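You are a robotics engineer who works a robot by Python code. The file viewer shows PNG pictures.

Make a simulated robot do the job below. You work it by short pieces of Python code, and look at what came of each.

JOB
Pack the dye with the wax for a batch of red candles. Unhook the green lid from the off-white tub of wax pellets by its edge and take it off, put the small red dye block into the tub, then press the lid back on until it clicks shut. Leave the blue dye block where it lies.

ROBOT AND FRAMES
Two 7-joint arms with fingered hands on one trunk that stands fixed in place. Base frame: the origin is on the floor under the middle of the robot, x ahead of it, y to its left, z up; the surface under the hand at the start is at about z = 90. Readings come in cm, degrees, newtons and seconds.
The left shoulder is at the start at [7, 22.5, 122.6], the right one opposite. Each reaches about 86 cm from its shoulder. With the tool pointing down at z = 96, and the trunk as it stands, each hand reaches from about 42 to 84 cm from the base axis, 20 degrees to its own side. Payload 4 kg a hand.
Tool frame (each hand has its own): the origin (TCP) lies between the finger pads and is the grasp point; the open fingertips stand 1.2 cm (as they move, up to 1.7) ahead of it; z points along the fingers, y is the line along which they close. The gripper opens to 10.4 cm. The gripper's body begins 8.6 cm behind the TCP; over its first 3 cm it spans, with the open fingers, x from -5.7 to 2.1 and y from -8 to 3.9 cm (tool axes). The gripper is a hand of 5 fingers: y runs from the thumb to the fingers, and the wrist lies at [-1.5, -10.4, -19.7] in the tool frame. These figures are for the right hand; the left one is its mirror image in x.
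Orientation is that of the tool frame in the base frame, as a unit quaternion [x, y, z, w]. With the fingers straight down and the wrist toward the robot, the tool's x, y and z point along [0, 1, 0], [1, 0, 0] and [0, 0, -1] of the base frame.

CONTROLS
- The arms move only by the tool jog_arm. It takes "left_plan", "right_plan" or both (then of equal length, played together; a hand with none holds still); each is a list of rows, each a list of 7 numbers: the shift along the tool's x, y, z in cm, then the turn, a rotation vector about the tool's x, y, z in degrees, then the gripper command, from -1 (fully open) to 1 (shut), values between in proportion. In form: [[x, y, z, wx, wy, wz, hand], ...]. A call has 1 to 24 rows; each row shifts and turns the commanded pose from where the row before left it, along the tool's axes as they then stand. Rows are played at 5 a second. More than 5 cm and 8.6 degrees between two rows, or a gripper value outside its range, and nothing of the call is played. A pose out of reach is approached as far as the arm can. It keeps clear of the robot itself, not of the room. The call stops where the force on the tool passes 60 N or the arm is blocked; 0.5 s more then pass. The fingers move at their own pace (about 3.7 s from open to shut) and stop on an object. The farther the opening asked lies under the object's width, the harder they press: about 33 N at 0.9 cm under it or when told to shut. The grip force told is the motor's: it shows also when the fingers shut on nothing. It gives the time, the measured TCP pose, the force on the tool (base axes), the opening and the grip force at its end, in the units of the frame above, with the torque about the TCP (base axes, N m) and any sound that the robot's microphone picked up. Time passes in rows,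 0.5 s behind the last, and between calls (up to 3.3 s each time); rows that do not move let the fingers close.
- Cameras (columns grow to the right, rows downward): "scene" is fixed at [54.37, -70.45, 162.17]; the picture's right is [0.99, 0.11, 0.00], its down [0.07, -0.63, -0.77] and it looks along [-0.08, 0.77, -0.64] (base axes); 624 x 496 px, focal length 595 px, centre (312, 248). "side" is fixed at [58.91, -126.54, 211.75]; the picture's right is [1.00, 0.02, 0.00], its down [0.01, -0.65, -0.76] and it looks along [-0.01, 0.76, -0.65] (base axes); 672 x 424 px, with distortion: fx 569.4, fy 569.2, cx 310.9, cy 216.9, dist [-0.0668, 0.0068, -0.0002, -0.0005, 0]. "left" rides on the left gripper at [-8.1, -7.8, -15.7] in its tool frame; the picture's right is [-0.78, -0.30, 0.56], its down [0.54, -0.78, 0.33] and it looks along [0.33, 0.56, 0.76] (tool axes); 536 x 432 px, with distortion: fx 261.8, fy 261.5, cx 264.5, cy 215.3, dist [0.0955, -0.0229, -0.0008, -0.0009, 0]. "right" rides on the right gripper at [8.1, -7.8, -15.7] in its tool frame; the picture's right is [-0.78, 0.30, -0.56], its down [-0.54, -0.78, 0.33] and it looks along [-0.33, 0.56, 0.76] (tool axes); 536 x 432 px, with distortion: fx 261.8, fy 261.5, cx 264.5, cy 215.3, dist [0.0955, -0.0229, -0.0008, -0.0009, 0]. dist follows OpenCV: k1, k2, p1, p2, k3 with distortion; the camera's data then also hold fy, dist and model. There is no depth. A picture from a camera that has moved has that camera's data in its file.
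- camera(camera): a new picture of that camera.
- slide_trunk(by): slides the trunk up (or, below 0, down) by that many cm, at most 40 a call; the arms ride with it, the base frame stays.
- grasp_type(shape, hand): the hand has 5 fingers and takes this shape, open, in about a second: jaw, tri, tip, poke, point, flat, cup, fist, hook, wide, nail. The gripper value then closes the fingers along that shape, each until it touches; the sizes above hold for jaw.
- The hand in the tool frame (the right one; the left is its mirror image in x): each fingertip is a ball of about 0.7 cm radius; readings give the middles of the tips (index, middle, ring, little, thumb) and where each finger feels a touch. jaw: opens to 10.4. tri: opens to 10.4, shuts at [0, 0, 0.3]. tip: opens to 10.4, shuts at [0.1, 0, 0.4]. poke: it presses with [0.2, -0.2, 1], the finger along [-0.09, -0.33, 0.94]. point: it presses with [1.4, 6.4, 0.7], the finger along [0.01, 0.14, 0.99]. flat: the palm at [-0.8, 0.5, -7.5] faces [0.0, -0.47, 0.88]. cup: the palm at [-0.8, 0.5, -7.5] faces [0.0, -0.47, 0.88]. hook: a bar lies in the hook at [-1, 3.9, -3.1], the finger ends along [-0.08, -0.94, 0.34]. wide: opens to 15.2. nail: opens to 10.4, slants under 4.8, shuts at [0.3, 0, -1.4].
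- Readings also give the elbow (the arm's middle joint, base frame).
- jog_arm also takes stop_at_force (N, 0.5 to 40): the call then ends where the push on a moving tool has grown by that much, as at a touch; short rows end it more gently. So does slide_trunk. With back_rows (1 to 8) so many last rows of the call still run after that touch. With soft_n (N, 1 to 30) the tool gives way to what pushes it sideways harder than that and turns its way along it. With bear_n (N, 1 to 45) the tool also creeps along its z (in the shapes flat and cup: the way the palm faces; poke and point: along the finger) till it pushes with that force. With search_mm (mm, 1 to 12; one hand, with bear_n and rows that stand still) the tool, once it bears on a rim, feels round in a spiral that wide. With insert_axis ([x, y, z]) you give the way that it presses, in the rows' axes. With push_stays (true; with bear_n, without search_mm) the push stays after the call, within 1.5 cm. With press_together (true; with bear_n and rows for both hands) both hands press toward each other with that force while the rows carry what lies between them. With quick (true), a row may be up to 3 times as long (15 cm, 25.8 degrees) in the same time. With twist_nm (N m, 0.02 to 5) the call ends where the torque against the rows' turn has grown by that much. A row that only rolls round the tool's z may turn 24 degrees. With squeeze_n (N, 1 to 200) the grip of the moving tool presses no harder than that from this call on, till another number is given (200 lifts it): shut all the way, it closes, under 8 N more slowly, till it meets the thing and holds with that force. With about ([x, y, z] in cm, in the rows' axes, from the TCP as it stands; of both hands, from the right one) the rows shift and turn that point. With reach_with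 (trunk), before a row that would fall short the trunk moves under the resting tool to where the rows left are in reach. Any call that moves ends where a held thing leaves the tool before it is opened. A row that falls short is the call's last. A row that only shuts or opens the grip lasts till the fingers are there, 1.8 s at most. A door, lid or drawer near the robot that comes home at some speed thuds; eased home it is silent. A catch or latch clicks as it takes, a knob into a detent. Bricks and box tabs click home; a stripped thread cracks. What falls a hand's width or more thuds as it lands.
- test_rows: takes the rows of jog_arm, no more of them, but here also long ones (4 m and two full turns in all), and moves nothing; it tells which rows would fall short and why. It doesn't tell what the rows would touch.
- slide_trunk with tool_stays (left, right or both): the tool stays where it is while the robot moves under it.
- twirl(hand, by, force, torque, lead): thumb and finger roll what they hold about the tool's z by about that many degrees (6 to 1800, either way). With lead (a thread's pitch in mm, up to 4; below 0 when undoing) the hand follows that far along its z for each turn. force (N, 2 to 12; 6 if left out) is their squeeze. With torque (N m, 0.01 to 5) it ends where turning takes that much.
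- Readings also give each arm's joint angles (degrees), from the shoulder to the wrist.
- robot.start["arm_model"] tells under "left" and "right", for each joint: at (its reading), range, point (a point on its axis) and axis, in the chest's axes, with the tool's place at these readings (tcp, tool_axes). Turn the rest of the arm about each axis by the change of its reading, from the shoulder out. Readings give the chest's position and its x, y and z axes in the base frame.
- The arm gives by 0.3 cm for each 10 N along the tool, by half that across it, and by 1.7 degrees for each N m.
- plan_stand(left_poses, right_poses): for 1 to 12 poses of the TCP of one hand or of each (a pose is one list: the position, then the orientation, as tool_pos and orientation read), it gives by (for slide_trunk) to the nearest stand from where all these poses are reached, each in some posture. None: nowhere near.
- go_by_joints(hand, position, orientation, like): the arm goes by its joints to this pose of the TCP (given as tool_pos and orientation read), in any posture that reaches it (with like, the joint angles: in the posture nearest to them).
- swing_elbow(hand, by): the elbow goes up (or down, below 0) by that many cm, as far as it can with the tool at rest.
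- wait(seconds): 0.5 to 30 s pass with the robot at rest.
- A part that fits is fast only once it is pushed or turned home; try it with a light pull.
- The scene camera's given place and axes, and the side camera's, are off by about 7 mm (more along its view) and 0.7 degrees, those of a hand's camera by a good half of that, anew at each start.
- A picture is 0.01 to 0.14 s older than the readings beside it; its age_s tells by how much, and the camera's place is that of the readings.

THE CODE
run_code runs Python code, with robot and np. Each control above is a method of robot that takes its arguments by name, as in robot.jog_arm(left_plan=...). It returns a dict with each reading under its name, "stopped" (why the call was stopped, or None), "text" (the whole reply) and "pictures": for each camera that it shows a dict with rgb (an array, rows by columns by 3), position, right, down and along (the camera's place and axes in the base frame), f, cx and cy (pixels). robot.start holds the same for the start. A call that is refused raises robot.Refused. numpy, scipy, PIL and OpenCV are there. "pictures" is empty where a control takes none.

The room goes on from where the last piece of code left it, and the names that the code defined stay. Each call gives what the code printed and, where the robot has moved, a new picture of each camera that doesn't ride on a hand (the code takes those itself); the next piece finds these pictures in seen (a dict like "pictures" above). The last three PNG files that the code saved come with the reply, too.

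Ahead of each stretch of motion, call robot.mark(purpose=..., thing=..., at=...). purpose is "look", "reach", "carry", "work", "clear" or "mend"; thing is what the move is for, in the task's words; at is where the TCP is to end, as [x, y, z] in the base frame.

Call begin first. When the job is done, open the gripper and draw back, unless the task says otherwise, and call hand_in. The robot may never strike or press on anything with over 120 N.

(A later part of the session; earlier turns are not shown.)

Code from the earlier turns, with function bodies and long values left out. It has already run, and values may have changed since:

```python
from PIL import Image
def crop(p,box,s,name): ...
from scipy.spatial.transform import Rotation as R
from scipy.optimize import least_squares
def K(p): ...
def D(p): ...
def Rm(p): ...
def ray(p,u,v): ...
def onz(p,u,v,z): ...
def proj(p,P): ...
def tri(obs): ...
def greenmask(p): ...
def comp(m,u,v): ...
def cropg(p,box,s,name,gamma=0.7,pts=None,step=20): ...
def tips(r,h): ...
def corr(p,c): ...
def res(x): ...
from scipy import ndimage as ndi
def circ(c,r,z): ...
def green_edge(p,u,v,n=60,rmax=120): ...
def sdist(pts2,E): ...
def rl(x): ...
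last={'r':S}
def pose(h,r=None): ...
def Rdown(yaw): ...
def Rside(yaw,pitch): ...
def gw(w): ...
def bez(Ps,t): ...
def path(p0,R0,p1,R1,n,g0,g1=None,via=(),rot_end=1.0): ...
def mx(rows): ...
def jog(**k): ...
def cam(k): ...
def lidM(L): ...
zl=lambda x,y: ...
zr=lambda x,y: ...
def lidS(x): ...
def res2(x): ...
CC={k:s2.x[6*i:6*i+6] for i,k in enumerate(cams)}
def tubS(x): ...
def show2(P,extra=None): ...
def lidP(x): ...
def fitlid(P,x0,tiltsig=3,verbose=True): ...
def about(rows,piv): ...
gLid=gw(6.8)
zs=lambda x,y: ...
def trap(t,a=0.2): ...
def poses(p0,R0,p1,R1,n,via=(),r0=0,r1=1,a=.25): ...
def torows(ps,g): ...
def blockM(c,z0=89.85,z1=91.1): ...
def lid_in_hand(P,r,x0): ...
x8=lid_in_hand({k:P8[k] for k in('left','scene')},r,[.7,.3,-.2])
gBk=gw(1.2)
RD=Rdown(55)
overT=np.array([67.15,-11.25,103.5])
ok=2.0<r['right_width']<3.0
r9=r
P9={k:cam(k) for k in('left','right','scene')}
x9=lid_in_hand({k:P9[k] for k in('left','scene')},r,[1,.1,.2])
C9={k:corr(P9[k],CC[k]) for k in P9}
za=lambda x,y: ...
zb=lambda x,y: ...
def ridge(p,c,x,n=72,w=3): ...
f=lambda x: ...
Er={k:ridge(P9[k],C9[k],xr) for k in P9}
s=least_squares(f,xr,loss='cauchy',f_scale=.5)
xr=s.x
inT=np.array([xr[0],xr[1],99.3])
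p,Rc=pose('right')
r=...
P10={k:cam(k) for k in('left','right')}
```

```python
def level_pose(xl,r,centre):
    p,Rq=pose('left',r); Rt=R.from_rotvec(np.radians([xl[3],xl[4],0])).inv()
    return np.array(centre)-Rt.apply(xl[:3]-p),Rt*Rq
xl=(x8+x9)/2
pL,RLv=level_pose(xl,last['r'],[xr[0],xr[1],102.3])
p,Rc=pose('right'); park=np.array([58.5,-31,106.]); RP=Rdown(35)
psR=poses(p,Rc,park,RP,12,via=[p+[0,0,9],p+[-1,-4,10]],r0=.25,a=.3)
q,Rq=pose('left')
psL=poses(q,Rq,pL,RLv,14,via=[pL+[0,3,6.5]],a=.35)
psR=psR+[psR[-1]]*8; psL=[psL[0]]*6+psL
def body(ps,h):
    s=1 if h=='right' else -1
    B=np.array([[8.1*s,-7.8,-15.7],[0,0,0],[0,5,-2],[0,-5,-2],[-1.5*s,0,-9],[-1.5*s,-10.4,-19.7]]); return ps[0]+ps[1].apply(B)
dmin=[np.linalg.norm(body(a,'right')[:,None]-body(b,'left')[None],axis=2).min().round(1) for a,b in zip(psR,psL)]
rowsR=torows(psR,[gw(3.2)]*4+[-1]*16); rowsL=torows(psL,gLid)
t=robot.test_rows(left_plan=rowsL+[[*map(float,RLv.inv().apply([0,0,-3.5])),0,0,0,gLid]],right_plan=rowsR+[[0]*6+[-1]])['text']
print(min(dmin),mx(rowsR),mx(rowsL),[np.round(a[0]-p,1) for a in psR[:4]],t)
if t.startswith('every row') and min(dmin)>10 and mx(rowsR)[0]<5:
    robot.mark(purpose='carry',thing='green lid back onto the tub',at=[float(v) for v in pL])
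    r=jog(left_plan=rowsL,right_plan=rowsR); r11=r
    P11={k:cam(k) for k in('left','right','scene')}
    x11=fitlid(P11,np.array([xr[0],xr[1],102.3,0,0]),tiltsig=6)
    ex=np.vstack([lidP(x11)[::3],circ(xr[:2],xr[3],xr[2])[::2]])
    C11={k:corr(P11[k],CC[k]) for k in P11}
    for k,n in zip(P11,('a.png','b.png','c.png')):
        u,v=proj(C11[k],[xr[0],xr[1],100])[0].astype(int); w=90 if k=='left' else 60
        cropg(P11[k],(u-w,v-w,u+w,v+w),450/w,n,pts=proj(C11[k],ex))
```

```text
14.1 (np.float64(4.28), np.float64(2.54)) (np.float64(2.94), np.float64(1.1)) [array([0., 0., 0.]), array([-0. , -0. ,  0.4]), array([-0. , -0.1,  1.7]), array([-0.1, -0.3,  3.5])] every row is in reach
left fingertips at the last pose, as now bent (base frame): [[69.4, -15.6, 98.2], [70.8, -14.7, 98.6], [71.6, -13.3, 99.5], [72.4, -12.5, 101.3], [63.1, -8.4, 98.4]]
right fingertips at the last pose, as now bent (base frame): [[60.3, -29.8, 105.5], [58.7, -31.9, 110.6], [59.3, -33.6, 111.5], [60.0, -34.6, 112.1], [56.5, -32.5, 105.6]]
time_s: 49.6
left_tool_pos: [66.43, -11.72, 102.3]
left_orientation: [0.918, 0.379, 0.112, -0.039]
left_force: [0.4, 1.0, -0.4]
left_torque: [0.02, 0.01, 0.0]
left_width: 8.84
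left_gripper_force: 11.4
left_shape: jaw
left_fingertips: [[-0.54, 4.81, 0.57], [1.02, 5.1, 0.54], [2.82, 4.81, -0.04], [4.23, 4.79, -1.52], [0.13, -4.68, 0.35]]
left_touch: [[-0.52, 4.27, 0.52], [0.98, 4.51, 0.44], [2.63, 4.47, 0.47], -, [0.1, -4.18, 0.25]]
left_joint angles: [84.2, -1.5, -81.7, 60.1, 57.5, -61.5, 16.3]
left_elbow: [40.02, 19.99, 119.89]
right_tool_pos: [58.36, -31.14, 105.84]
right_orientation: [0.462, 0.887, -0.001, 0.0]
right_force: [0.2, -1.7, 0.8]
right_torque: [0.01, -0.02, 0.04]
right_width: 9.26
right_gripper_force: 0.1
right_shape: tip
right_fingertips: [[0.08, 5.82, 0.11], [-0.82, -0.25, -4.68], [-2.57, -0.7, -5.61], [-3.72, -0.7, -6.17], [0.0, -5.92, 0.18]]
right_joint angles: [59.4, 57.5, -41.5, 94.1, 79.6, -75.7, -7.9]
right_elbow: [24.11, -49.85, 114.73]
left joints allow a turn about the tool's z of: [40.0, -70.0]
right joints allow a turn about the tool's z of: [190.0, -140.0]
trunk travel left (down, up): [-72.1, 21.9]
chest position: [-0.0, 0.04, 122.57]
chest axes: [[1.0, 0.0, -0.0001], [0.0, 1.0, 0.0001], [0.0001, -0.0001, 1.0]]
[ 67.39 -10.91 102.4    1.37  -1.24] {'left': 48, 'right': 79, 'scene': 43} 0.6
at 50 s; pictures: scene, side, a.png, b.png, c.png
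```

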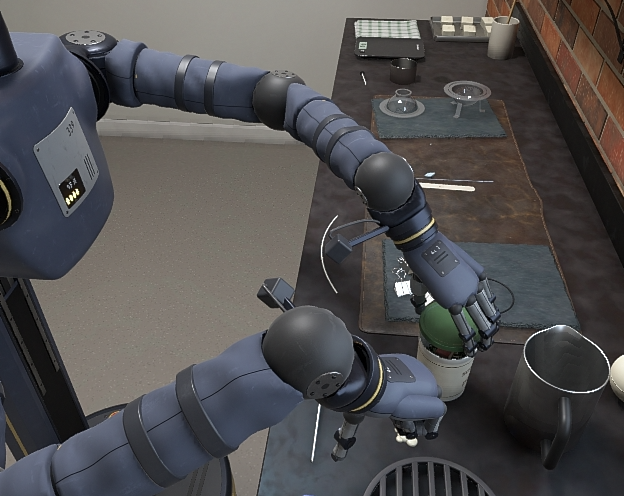

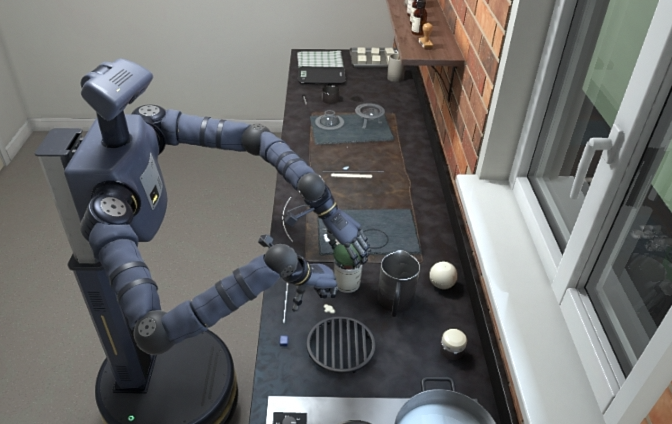

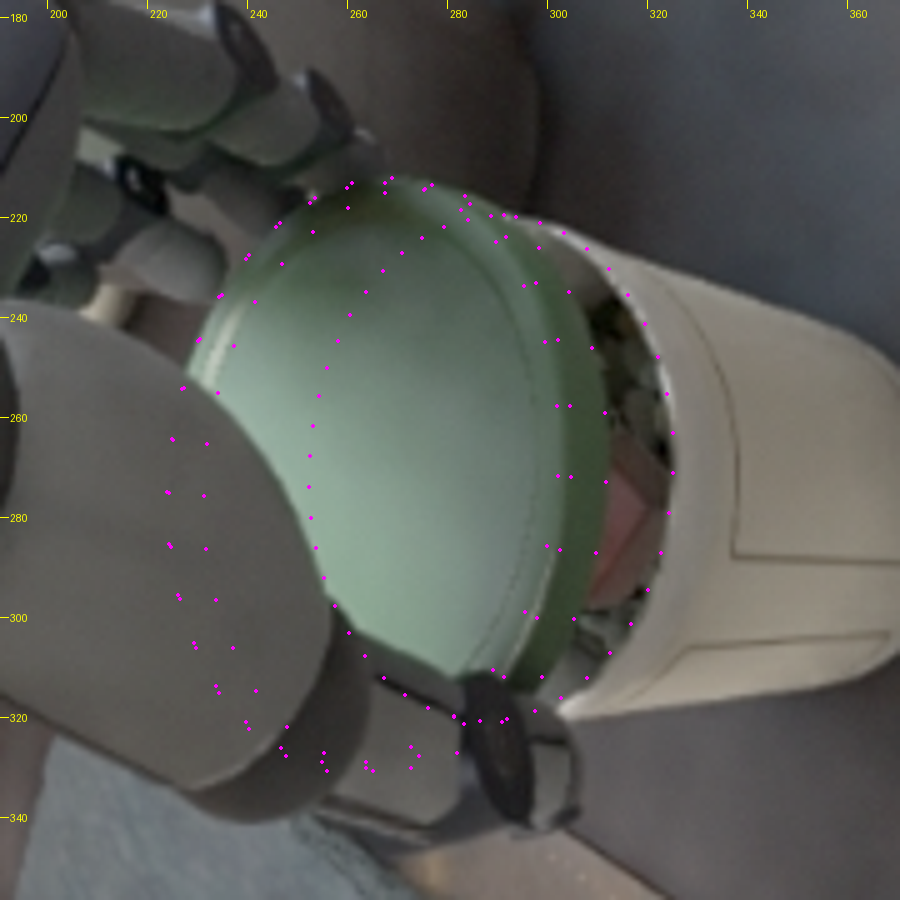

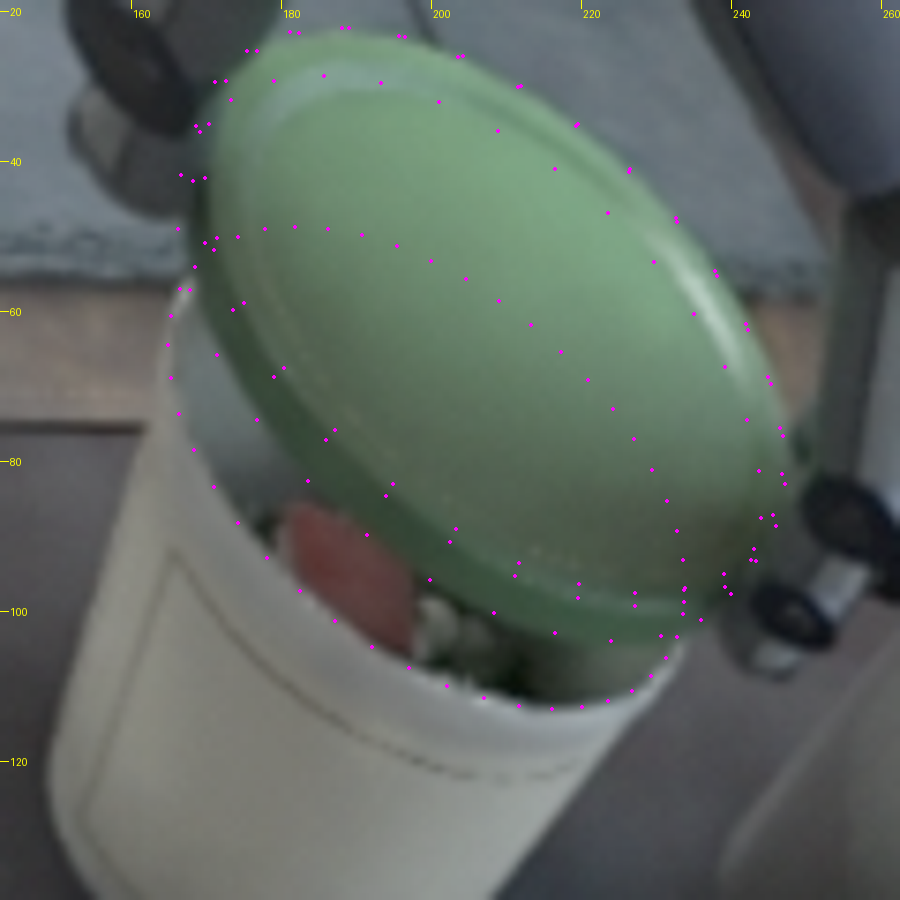

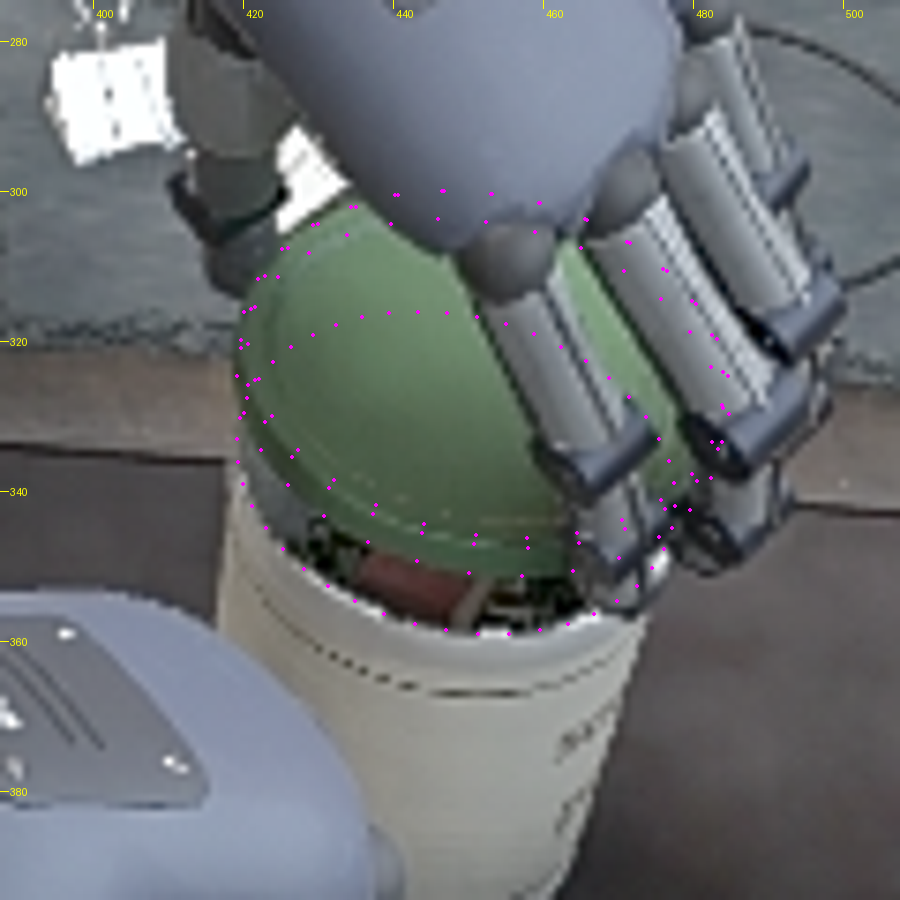

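```python
xl=x11.copy(); xl[3:]*=0.75
pA,RLv=level_pose(xl,r11,[xr[0],xr[1]+.02,101.3])
q,Rq=pose('left')
dz=lambda d,g:[*map(float,RLv.inv().apply([0,0,-d])),0,0,0,g]
rows=torows(poses(q,Rq,pA,RLv,3,a=.1),gLid)+[dz(.2,gLid)]*7
robot.mark(purpose='carry',thing='green lid onto the rim of the tub',at=[float(v) for v in pA-[0,0,1.1]])
r=jog(left_plan=rows,stop_at_force=4)
def look(x0):
    P={k:cam(k) for k in('left','right','scene')}
    x=fitlid(P,np.array(x0,float),tiltsig=6)
    for k,n in zip(P,('a.png','b.png','c.png')):
        c=corr(P[k],CC[k]); u,v=proj(c,[xr[0],xr[1],99])[0].astype(int); w=90 if k=='left' else 60
        cropg(P[k],(u-w,v-w,u+w,v+w),450/w,n,pts=proj(c,lidP(np.array([xr[0],xr[1],100.13,0,0]))[::4]))
    return P,x
P12,x12=look([xr[0],xr[1],r['left_tool_pos'][2]+.1,0,0])
```

```text
time_s: 52.8
left_tool_pos: [66.13, -12.02, 100.19]
left_orientation: [0.919, 0.379, 0.102, -0.028]
left_force: [-0.3, -0.9, 0.2]
left_torque: [-0.05, -0.1, -0.01]
left_width: 8.75
left_gripper_force: 12.2
left_shape: jaw
left_fingertips: [[-0.57, 4.74, 0.5], [1.02, 5.1, 0.54], [2.79, 4.9, -0.01], [4.23, 4.79, -1.52], [0.05, -4.86, 0.4]]
left_touch: [[-0.5, 4.3, 0.38], [1.02, 4.59, 0.34], [2.58, 4.38, 0.19], -, [0.08, -4.2, 0.17]]
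left_joint angles: [81.7, -1.2, -81.6, 60.3, 56.4, -59.2, 16.7]
left_elbow: [39.58, 19.66, 118.3]
right_tool_pos: [58.34, -31.15, 105.85]
right_orientation: [0.462, 0.887, -0.001, 0.0]
right_force: [0.8, 0.6, -0.4]
right_torque: [0.02, -0.02, 0.0]
right_width: 9.26
right_gripper_force: 0.1
right_shape: tip
right_fingertips: [[0.08, 5.82, 0.11], [-0.82, -0.25, -4.68], [-2.57, -0.7, -5.61], [-3.72, -0.7, -6.17], [0.0, -5.92, 0.18]]
right_joint angles: [59.4, 57.5, -41.5, 94.1, 79.6, -75.8, -7.9]
right_elbow: [24.11, -49.85, 114.73]
left joints allow a turn about the tool's z of: [40.0, -70.0]
trunk travel left (down, up): [-72.2, 21.8]
chest position: [-0.03, 0.03, 122.57]
chest axes: [[1.0, 0.0001, 0.0002], [-0.0001, 1.0, 0.0001], [-0.0002, -0.0001, 1.0]]
stopped in row 10 (left hand): the force on the tool changed by as much as was asked; the commanded pose now lies on the row's line, as far along as the tool got
[ 66.99 -11.41 100.51   3.58  -4.8 ] {'left': 41, 'right': 82, 'scene': 40} 0.5
at 53 s; pictures: scene, side, a.png, b.png, c.png
```

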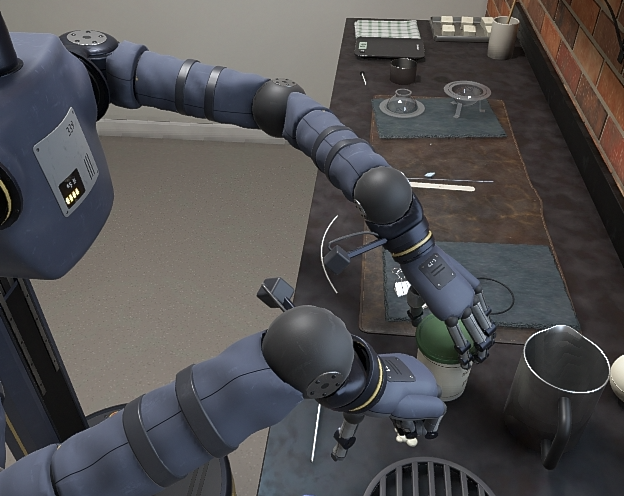

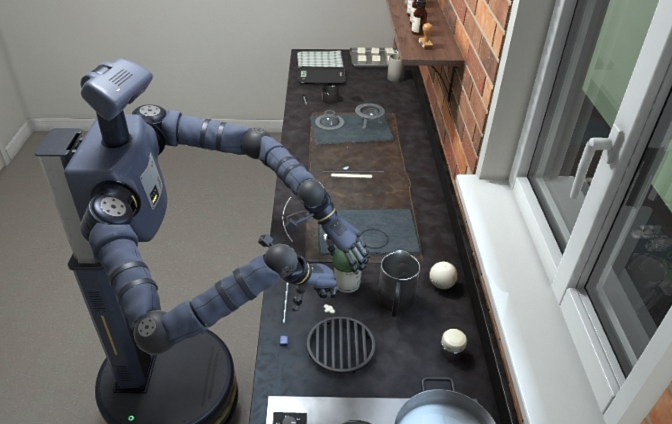

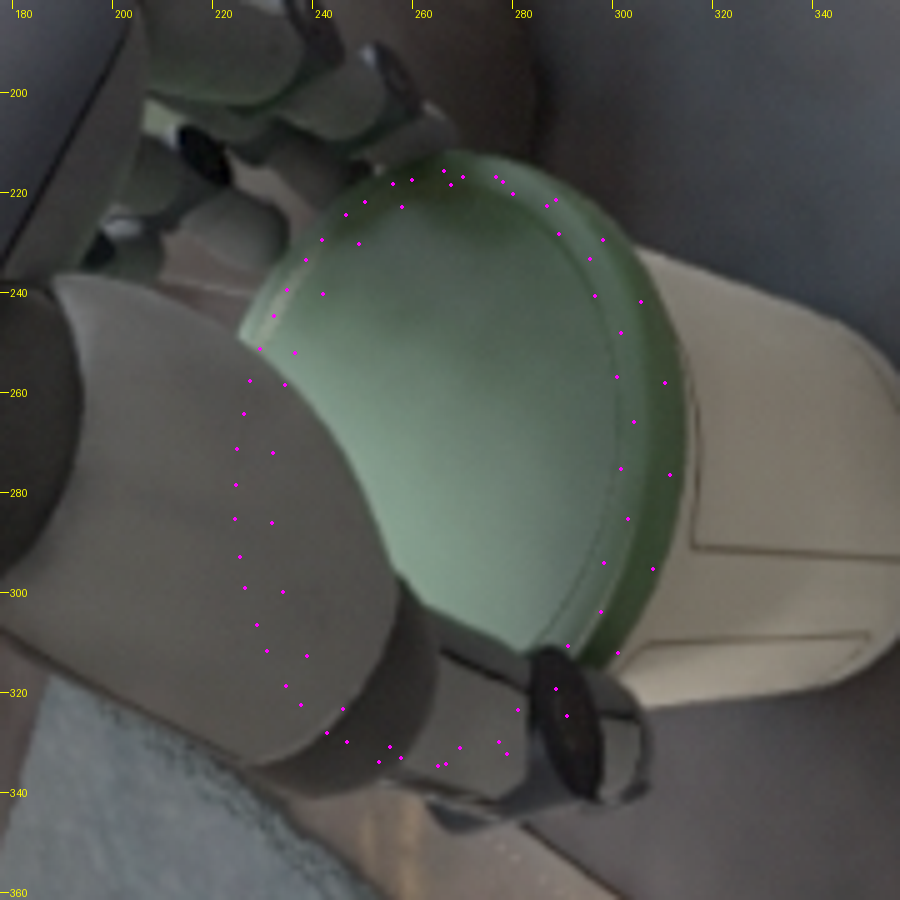

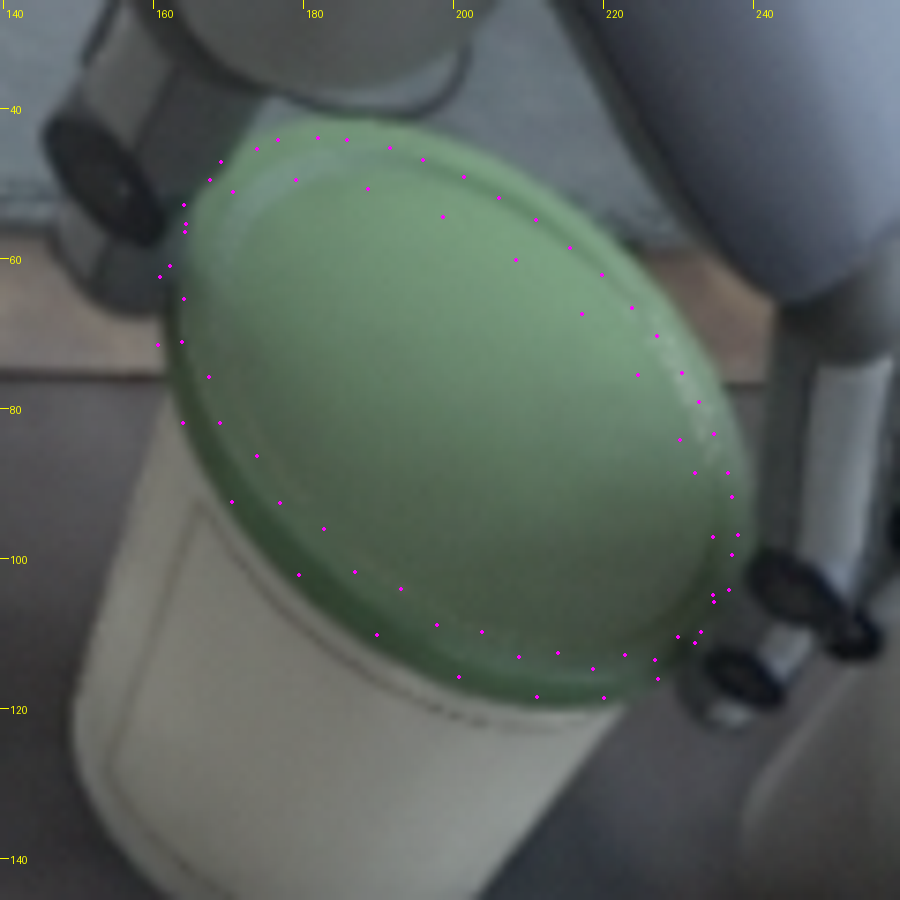

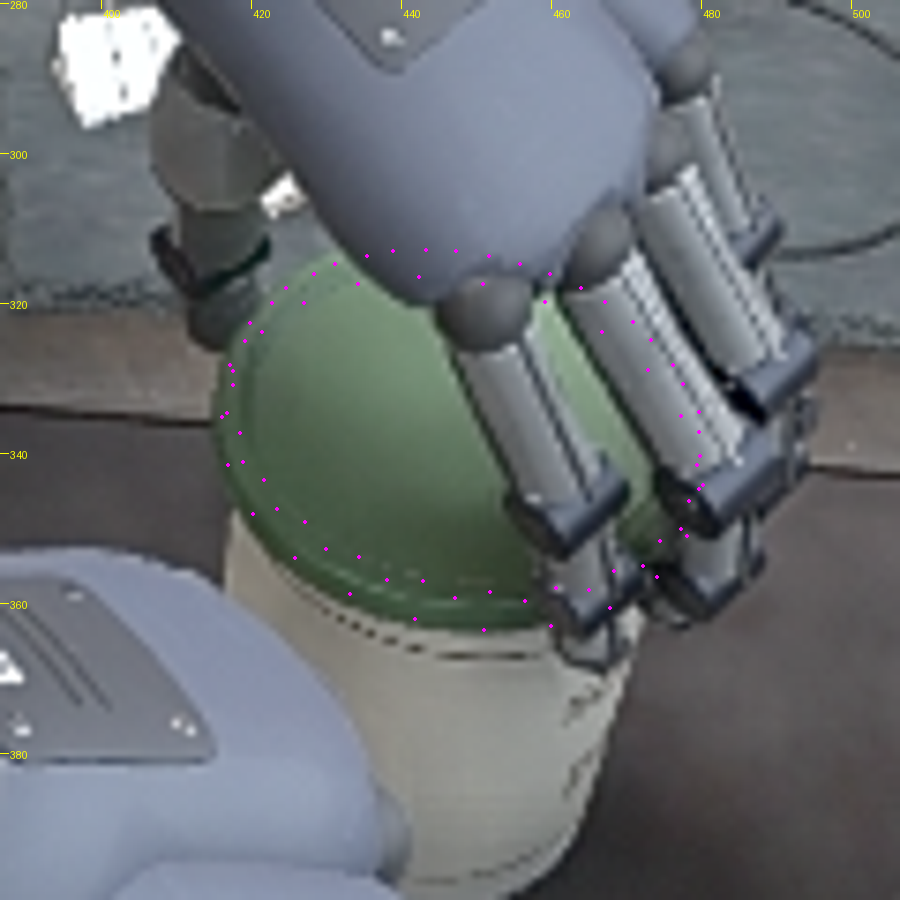

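```python
r12=r
q,Rq=pose('left'); sh=np.array([xr[0]-x12[0],xr[1]-x12[1],0.03])
xl=x12.copy(); xl[3:]*=0.75
pB,RLv=level_pose(xl,r12,[xr[0],xr[1],100.38])
rows=torows(poses(q,Rq,q+sh,Rq,2,a=.1),gLid)+torows(poses(q+sh,Rq,pB,RLv,4,a=.1),gLid)
robot.mark(purpose='mend',thing='centre and level the green lid on the rim',at=[float(v) for v in pB])
r=jog(left_plan=rows,stop_at_force=6); print(pB)
P13,x13=look([xr[0],xr[1],100.35,1,-1])
```

```text
time_s: 54.8
left_tool_pos: [66.36, -11.91, 100.11]
left_orientation: [0.922, 0.382, 0.064, -0.023]
left_force: [0.2, 0.1, -0.1]
left_torque: [0.0, -0.03, -0.01]
left_width: 8.79
left_gripper_force: 12.1
left_shape: jaw
left_fingertips: [[-0.57, 4.74, 0.5], [1.02, 5.1, 0.54], [2.78, 4.95, 0.01], [4.23, 4.79, -1.52], [0.05, -4.86, 0.4]]
left_touch: [[-0.52, 4.29, 0.39], [0.94, 4.6, 0.37], [2.61, 4.4, 0.22], -, [0.17, -4.22, 0.26]]
left_joint angles: [81.0, -1.3, -79.3, 57.3, 60.7, -59.3, 13.5]
left_elbow: [39.37, 19.89, 117.93]
right_tool_pos: [58.36, -31.16, 105.85]
right_orientation: [0.462, 0.887, -0.001, 0.0]
right_force: [0.3, -1.0, 0.2]
right_torque: [0.01, 0.0, 0.0]
right_width: 9.26
right_gripper_force: 0.2
right_shape: tip
right_fingertips: [[0.08, 5.82, 0.11], [-0.82, -0.25, -4.68], [-2.57, -0.7, -5.61], [-3.72, -0.7, -6.17], [0.0, -5.92, 0.18]]
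right_joint angles: [59.4, 57.5, -41.5, 94.2, 79.6, -75.7, -7.9]
right_elbow: [24.11, -49.85, 114.73]
left joints allow a turn about the tool's z of: [40.0, -70.0]
trunk travel left (down, up): [-72.2, 21.8]
chest position: [-0.01, 0.03, 122.57]
chest axes: [[1.0, 0.0, -0.0001], [0.0, 1.0, 0.0002], [0.0001, -0.0002, 1.0]]
[ 66.32450556 -11.78183132 100.14304922]
[ 67.18 -11.04 100.14   0.22  -0.3 ] {'left': 38, 'right': 80, 'scene': 45} 0.72
at 55 s; pictures: scene, side, a.png, b.png, c.png
```

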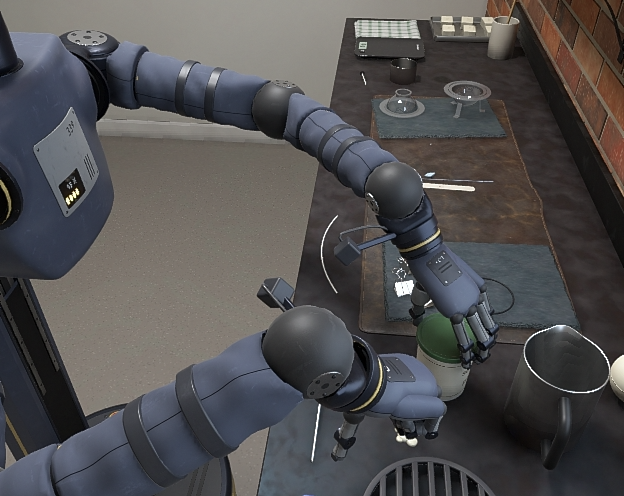

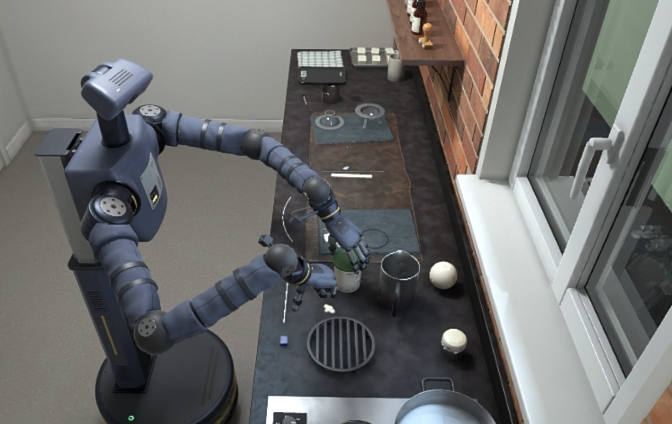

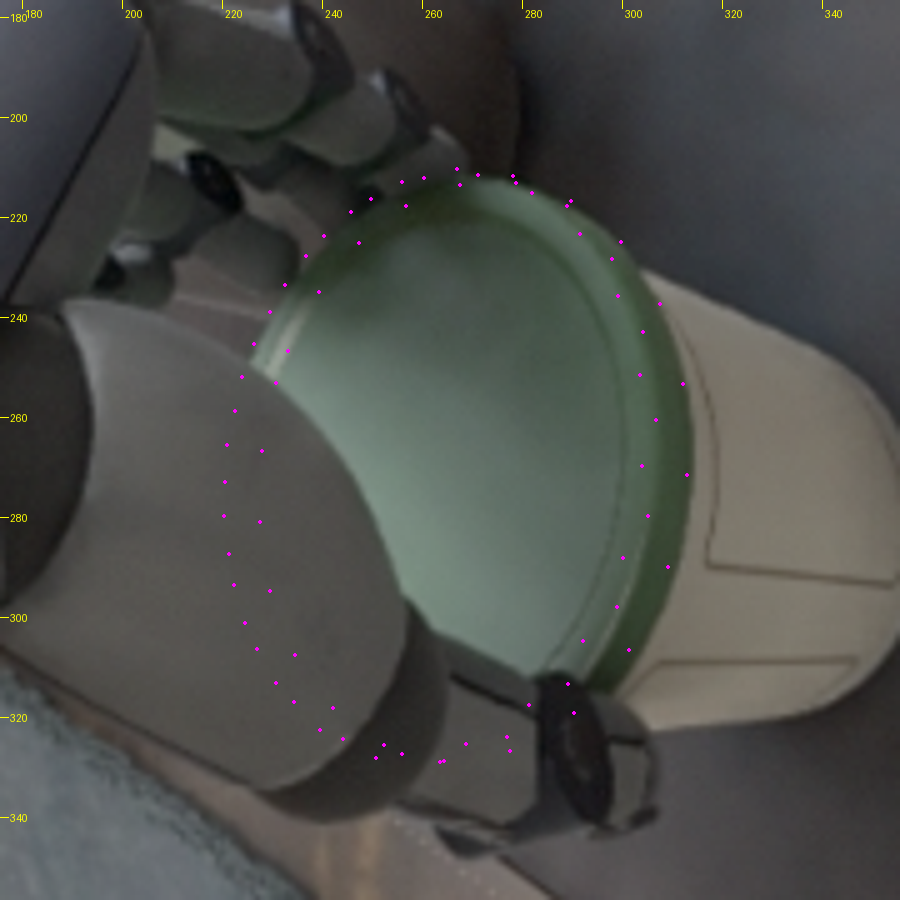

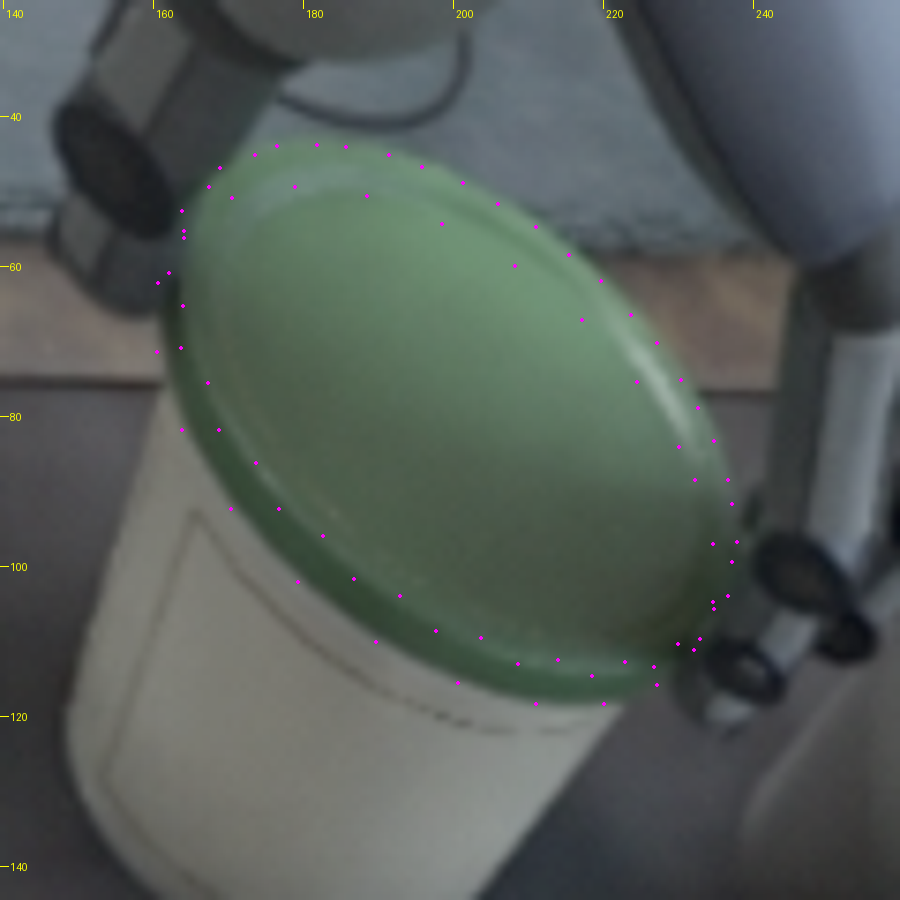

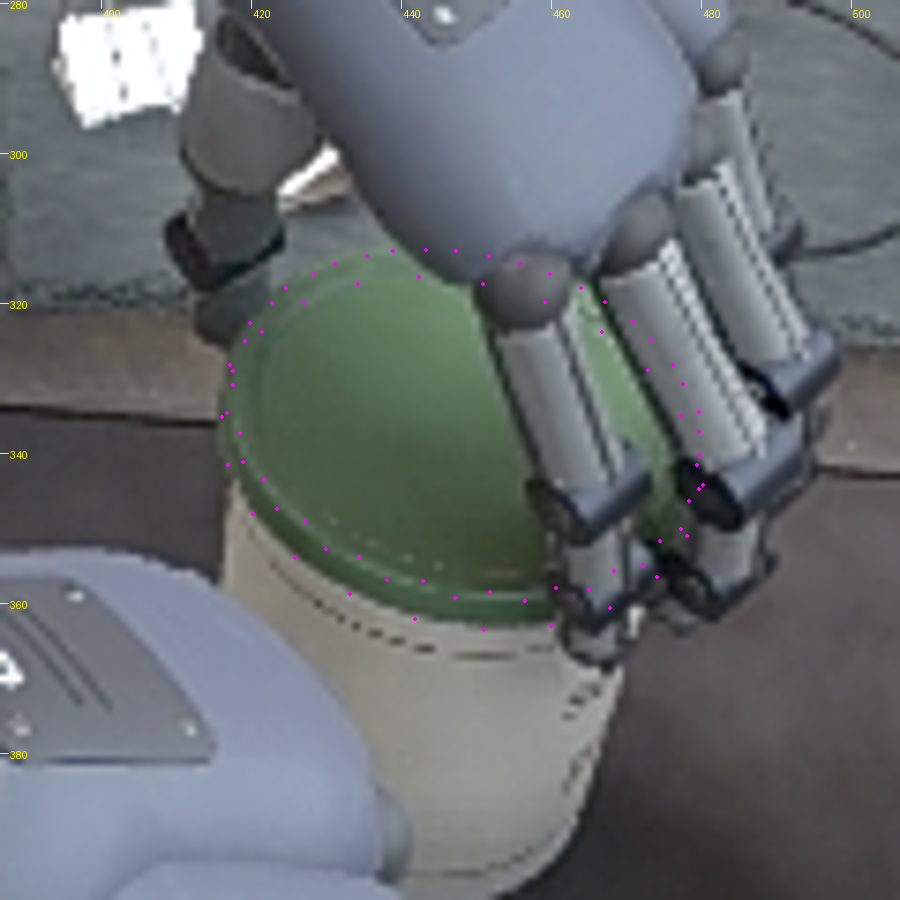

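```python
q,RLv=pose('left')
robot.mark(purpose='work',thing='press the green lid shut',at=[float(v) for v in q-[0,0,.5]])
r=jog(left_plan=[dz(.1,gLid)]*2+[dz(.15,gLid)]*8,squeeze_n=35,stop_at_force=30)
P14,x14=look([xr[0],xr[1],100.1,0,0])
```

```text
time_s: 57.5
left_tool_pos: [66.3, -11.88, 99.78]
left_orientation: [0.922, 0.381, 0.066, -0.019]
left_force: [-1.3, 2.5, 16.6]
left_torque: [-0.05, -0.18, 0.11]
left_width: 8.73
left_gripper_force: 33.3
left_shape: jaw
left_fingertips: [[-0.66, 4.7, 0.48], [1.02, 5.1, 0.54], [2.76, 4.9, -0.05], [4.26, 4.71, -1.51], [0.12, -4.67, 0.47]]
left_touch: [[-0.65, 4.35, 0.41], [1.07, 4.73, 0.48], [2.67, 4.44, 0.12], -, [0.22, -4.13, 0.22]]
left_joint angles: [80.4, -1.7, -79.2, 56.5, 60.3, -58.4, 13.0]
left_elbow: [39.36, 19.67, 117.62]
right_tool_pos: [58.09, -31.06, 106.1]
right_orientation: [0.462, 0.887, 0.0, 0.001]
right_force: [0.6, -0.6, -0.4]
right_torque: [0.01, -0.01, -0.02]
right_width: 9.26
right_gripper_force: 0.1
right_shape: tip
right_fingertips: [[0.08, 5.82, 0.11], [-0.82, -0.25, -4.68], [-2.57, -0.7, -5.61], [-3.72, -0.7, -6.17], [0.0, -5.92, 0.18]]
right_joint angles: [59.4, 57.5, -41.5, 94.2, 79.6, -75.7, -7.9]
right_elbow: [24.11, -49.85, 114.73]
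left joints allow a turn about the tool's z of: [40.0, -70.0]
trunk travel left (down, up): [-72.2, 21.8]
chest position: [-0.24, 0.24, 122.64]
chest axes: [[1.0, 0.0001, 0.0024], [-0.0001, 1.0, -0.0005], [-0.0024, 0.0005, 1.0]]
heard: snap
[ 67.3  -11.14 100.07   0.27  -0.18] {'left': 44, 'right': 81, 'scene': 44} 0.57
at 58 s; pictures: scene, side, a.png, b.png, c.png
```

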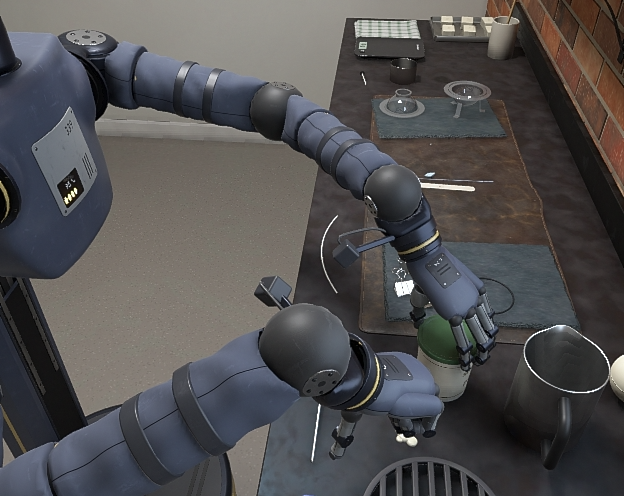

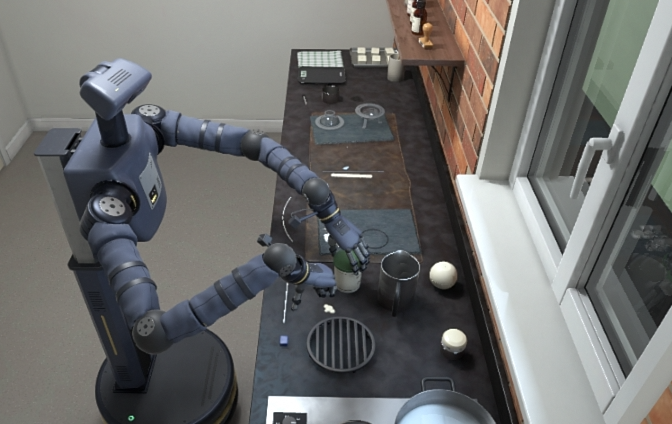

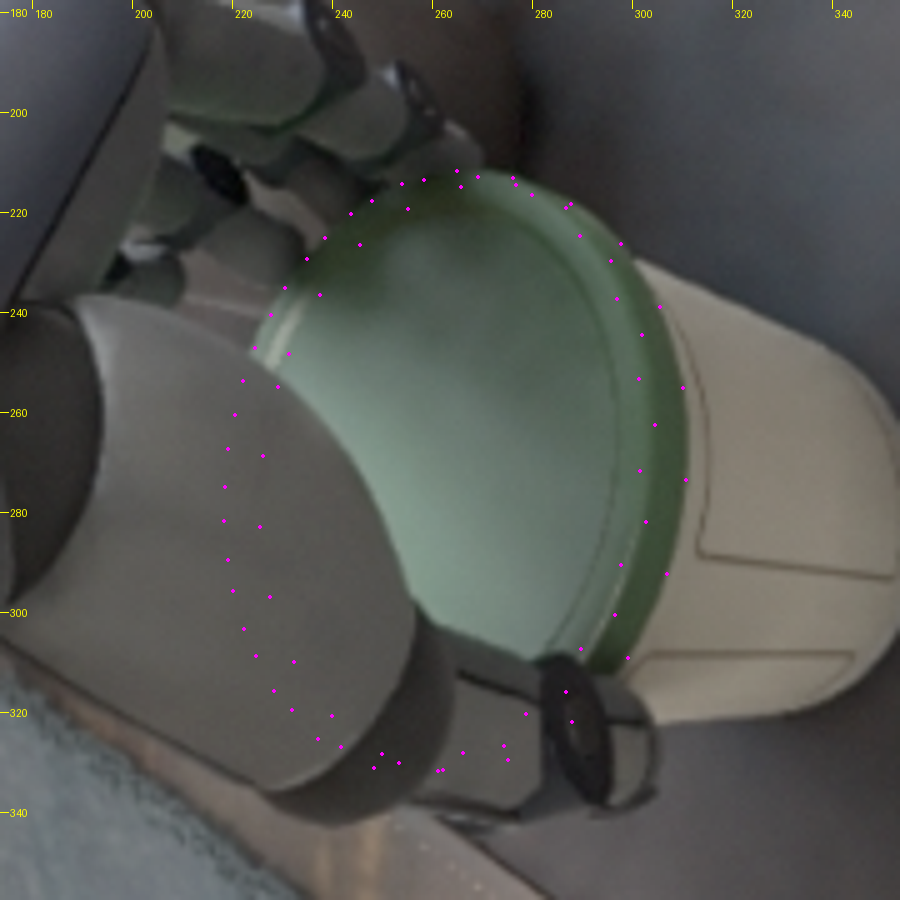

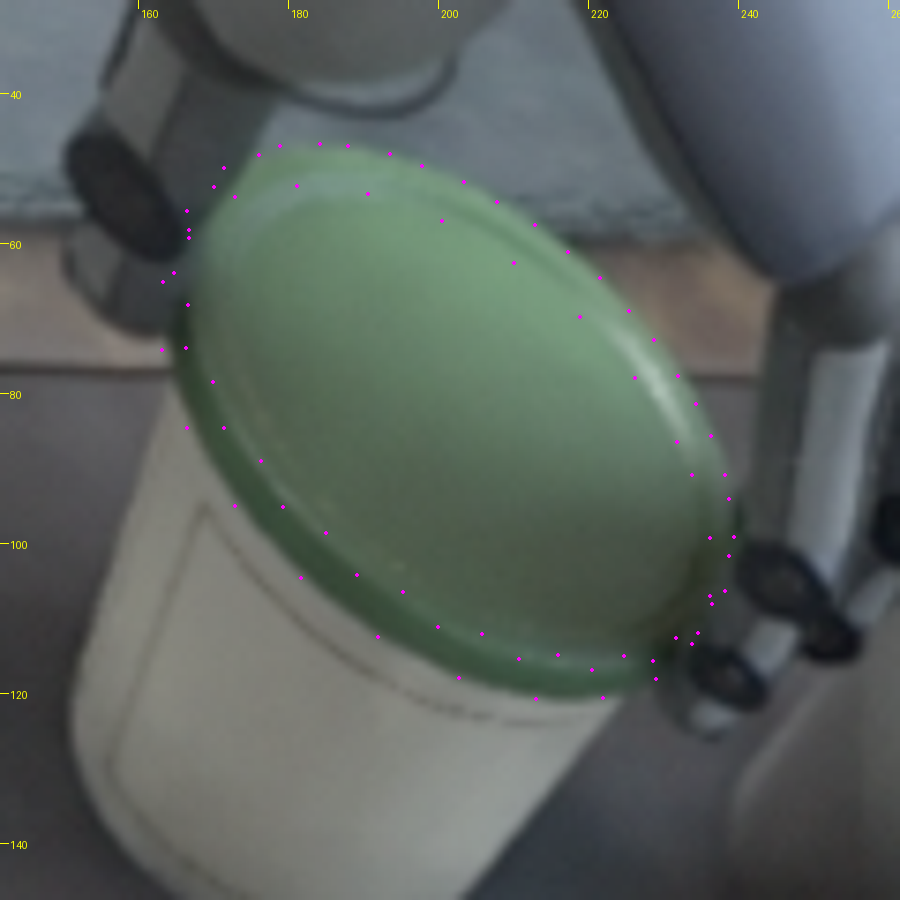

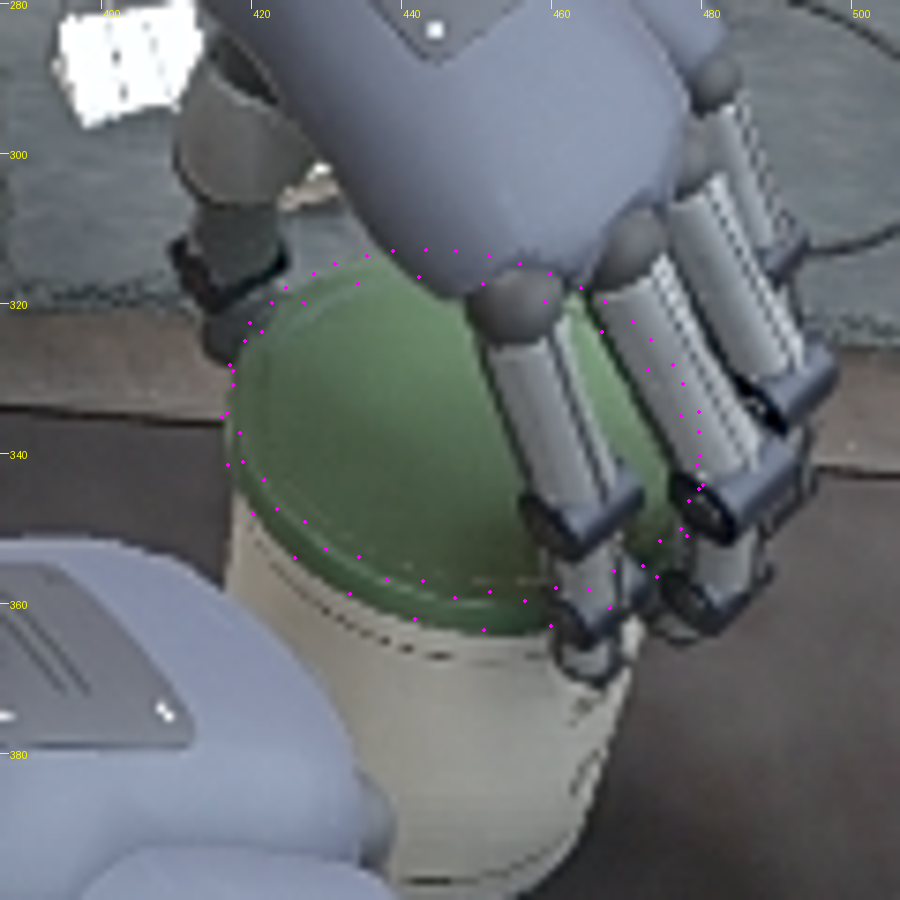

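```python
robot.mark(purpose='work',thing='check the green lid with a light pull',at=[66.35,-11.9,100.4])
r=jog(left_plan=[dz(-.3,gLid)]*6+[dz(0,gLid)]*2)
P15={k:cam(k) for k in('left','right','scene')}
x15=fitlid(P15,np.array([67.3,-11.1,100.7,0,0]),tiltsig=6)
def pair(Ps,k,box,s,name):
    ims=[Image.fromarray((255*(np.asarray(P[k]['rgb'])/255.)**.6).astype(np.uint8)).crop(box) for P in Ps]
    w,h=ims[0].size; o=Image.new('RGB',(w*len(ims),h))
    for i,m in enumerate(ims): o.paste(m,(i*w,0))
    o.resize((int(o.width*s),int(o.height*s)),Image.BICUBIC).save(name)
pair([P14,P15],'scene',(400,290,500,415),6,'a.png');pair([P14,P15],'left',(215,195,385,350),3.6,'b.png')
```

```text
time_s: 59.7
left_tool_pos: [66.39, -11.9, 100.32]
left_orientation: [0.923, 0.379, 0.061, -0.026]
left_force: [0.4, -0.3, -1.1]
left_mean force: [0.25, 0.19, -0.37]
left_torque: [-0.01, -0.02, 0.01]
left_width: 8.7
left_gripper_force: 32.9
left_shape: jaw
left_fingertips: [[-0.56, 4.7, 0.55], [1.03, 5.21, 0.46], [2.71, 4.6, 0.08], [4.26, 4.71, -1.51], [-0.04, -4.53, 0.36]]
left_touch: [[-0.56, 4.45, 0.43], [0.93, 4.68, 0.5], [2.63, 4.49, 0.55], -, [0.12, -4.12, 0.35]]
left_joint angles: [81.2, -1.8, -78.4, 56.2, 61.3, -59.9, 12.0]
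left_elbow: [39.89, 19.58, 117.95]
right_tool_pos: [58.39, -31.11, 105.93]
right_orientation: [0.462, 0.887, -0.001, 0.0]
right_force: [-0.1, -0.7, 0.2]
right_mean force: [0.17, -0.11, -0.32]
right_torque: [0.01, 0.0, 0.03]
right_width: 9.26
right_gripper_force: 0.0
right_shape: tip
right_fingertips: [[0.08, 5.82, 0.11], [-0.82, -0.25, -4.68], [-2.57, -0.7, -5.61], [-3.72, -0.7, -6.17], [0.0, -5.92, 0.18]]
right_joint angles: [59.4, 57.5, -41.5, 94.1, 79.6, -75.8, -7.8]
right_elbow: [24.11, -49.85, 114.73]
left joints allow a turn about the tool's z of: [40.0, -70.0]
trunk travel left (down, up): [-72.2, 21.8]
chest position: [0.08, -0.01, 122.69]
chest axes: [[1.0, 0.0, -0.0003], [0.0, 1.0, 0.0002], [0.0003, -0.0002, 1.0]]
[ 67.53 -11.12 100.4   -4.87   6.04] {'left': 36, 'right': 79, 'scene': 48} 0.48
at 60 s; pictures: scene, side, a.png, b.png
```

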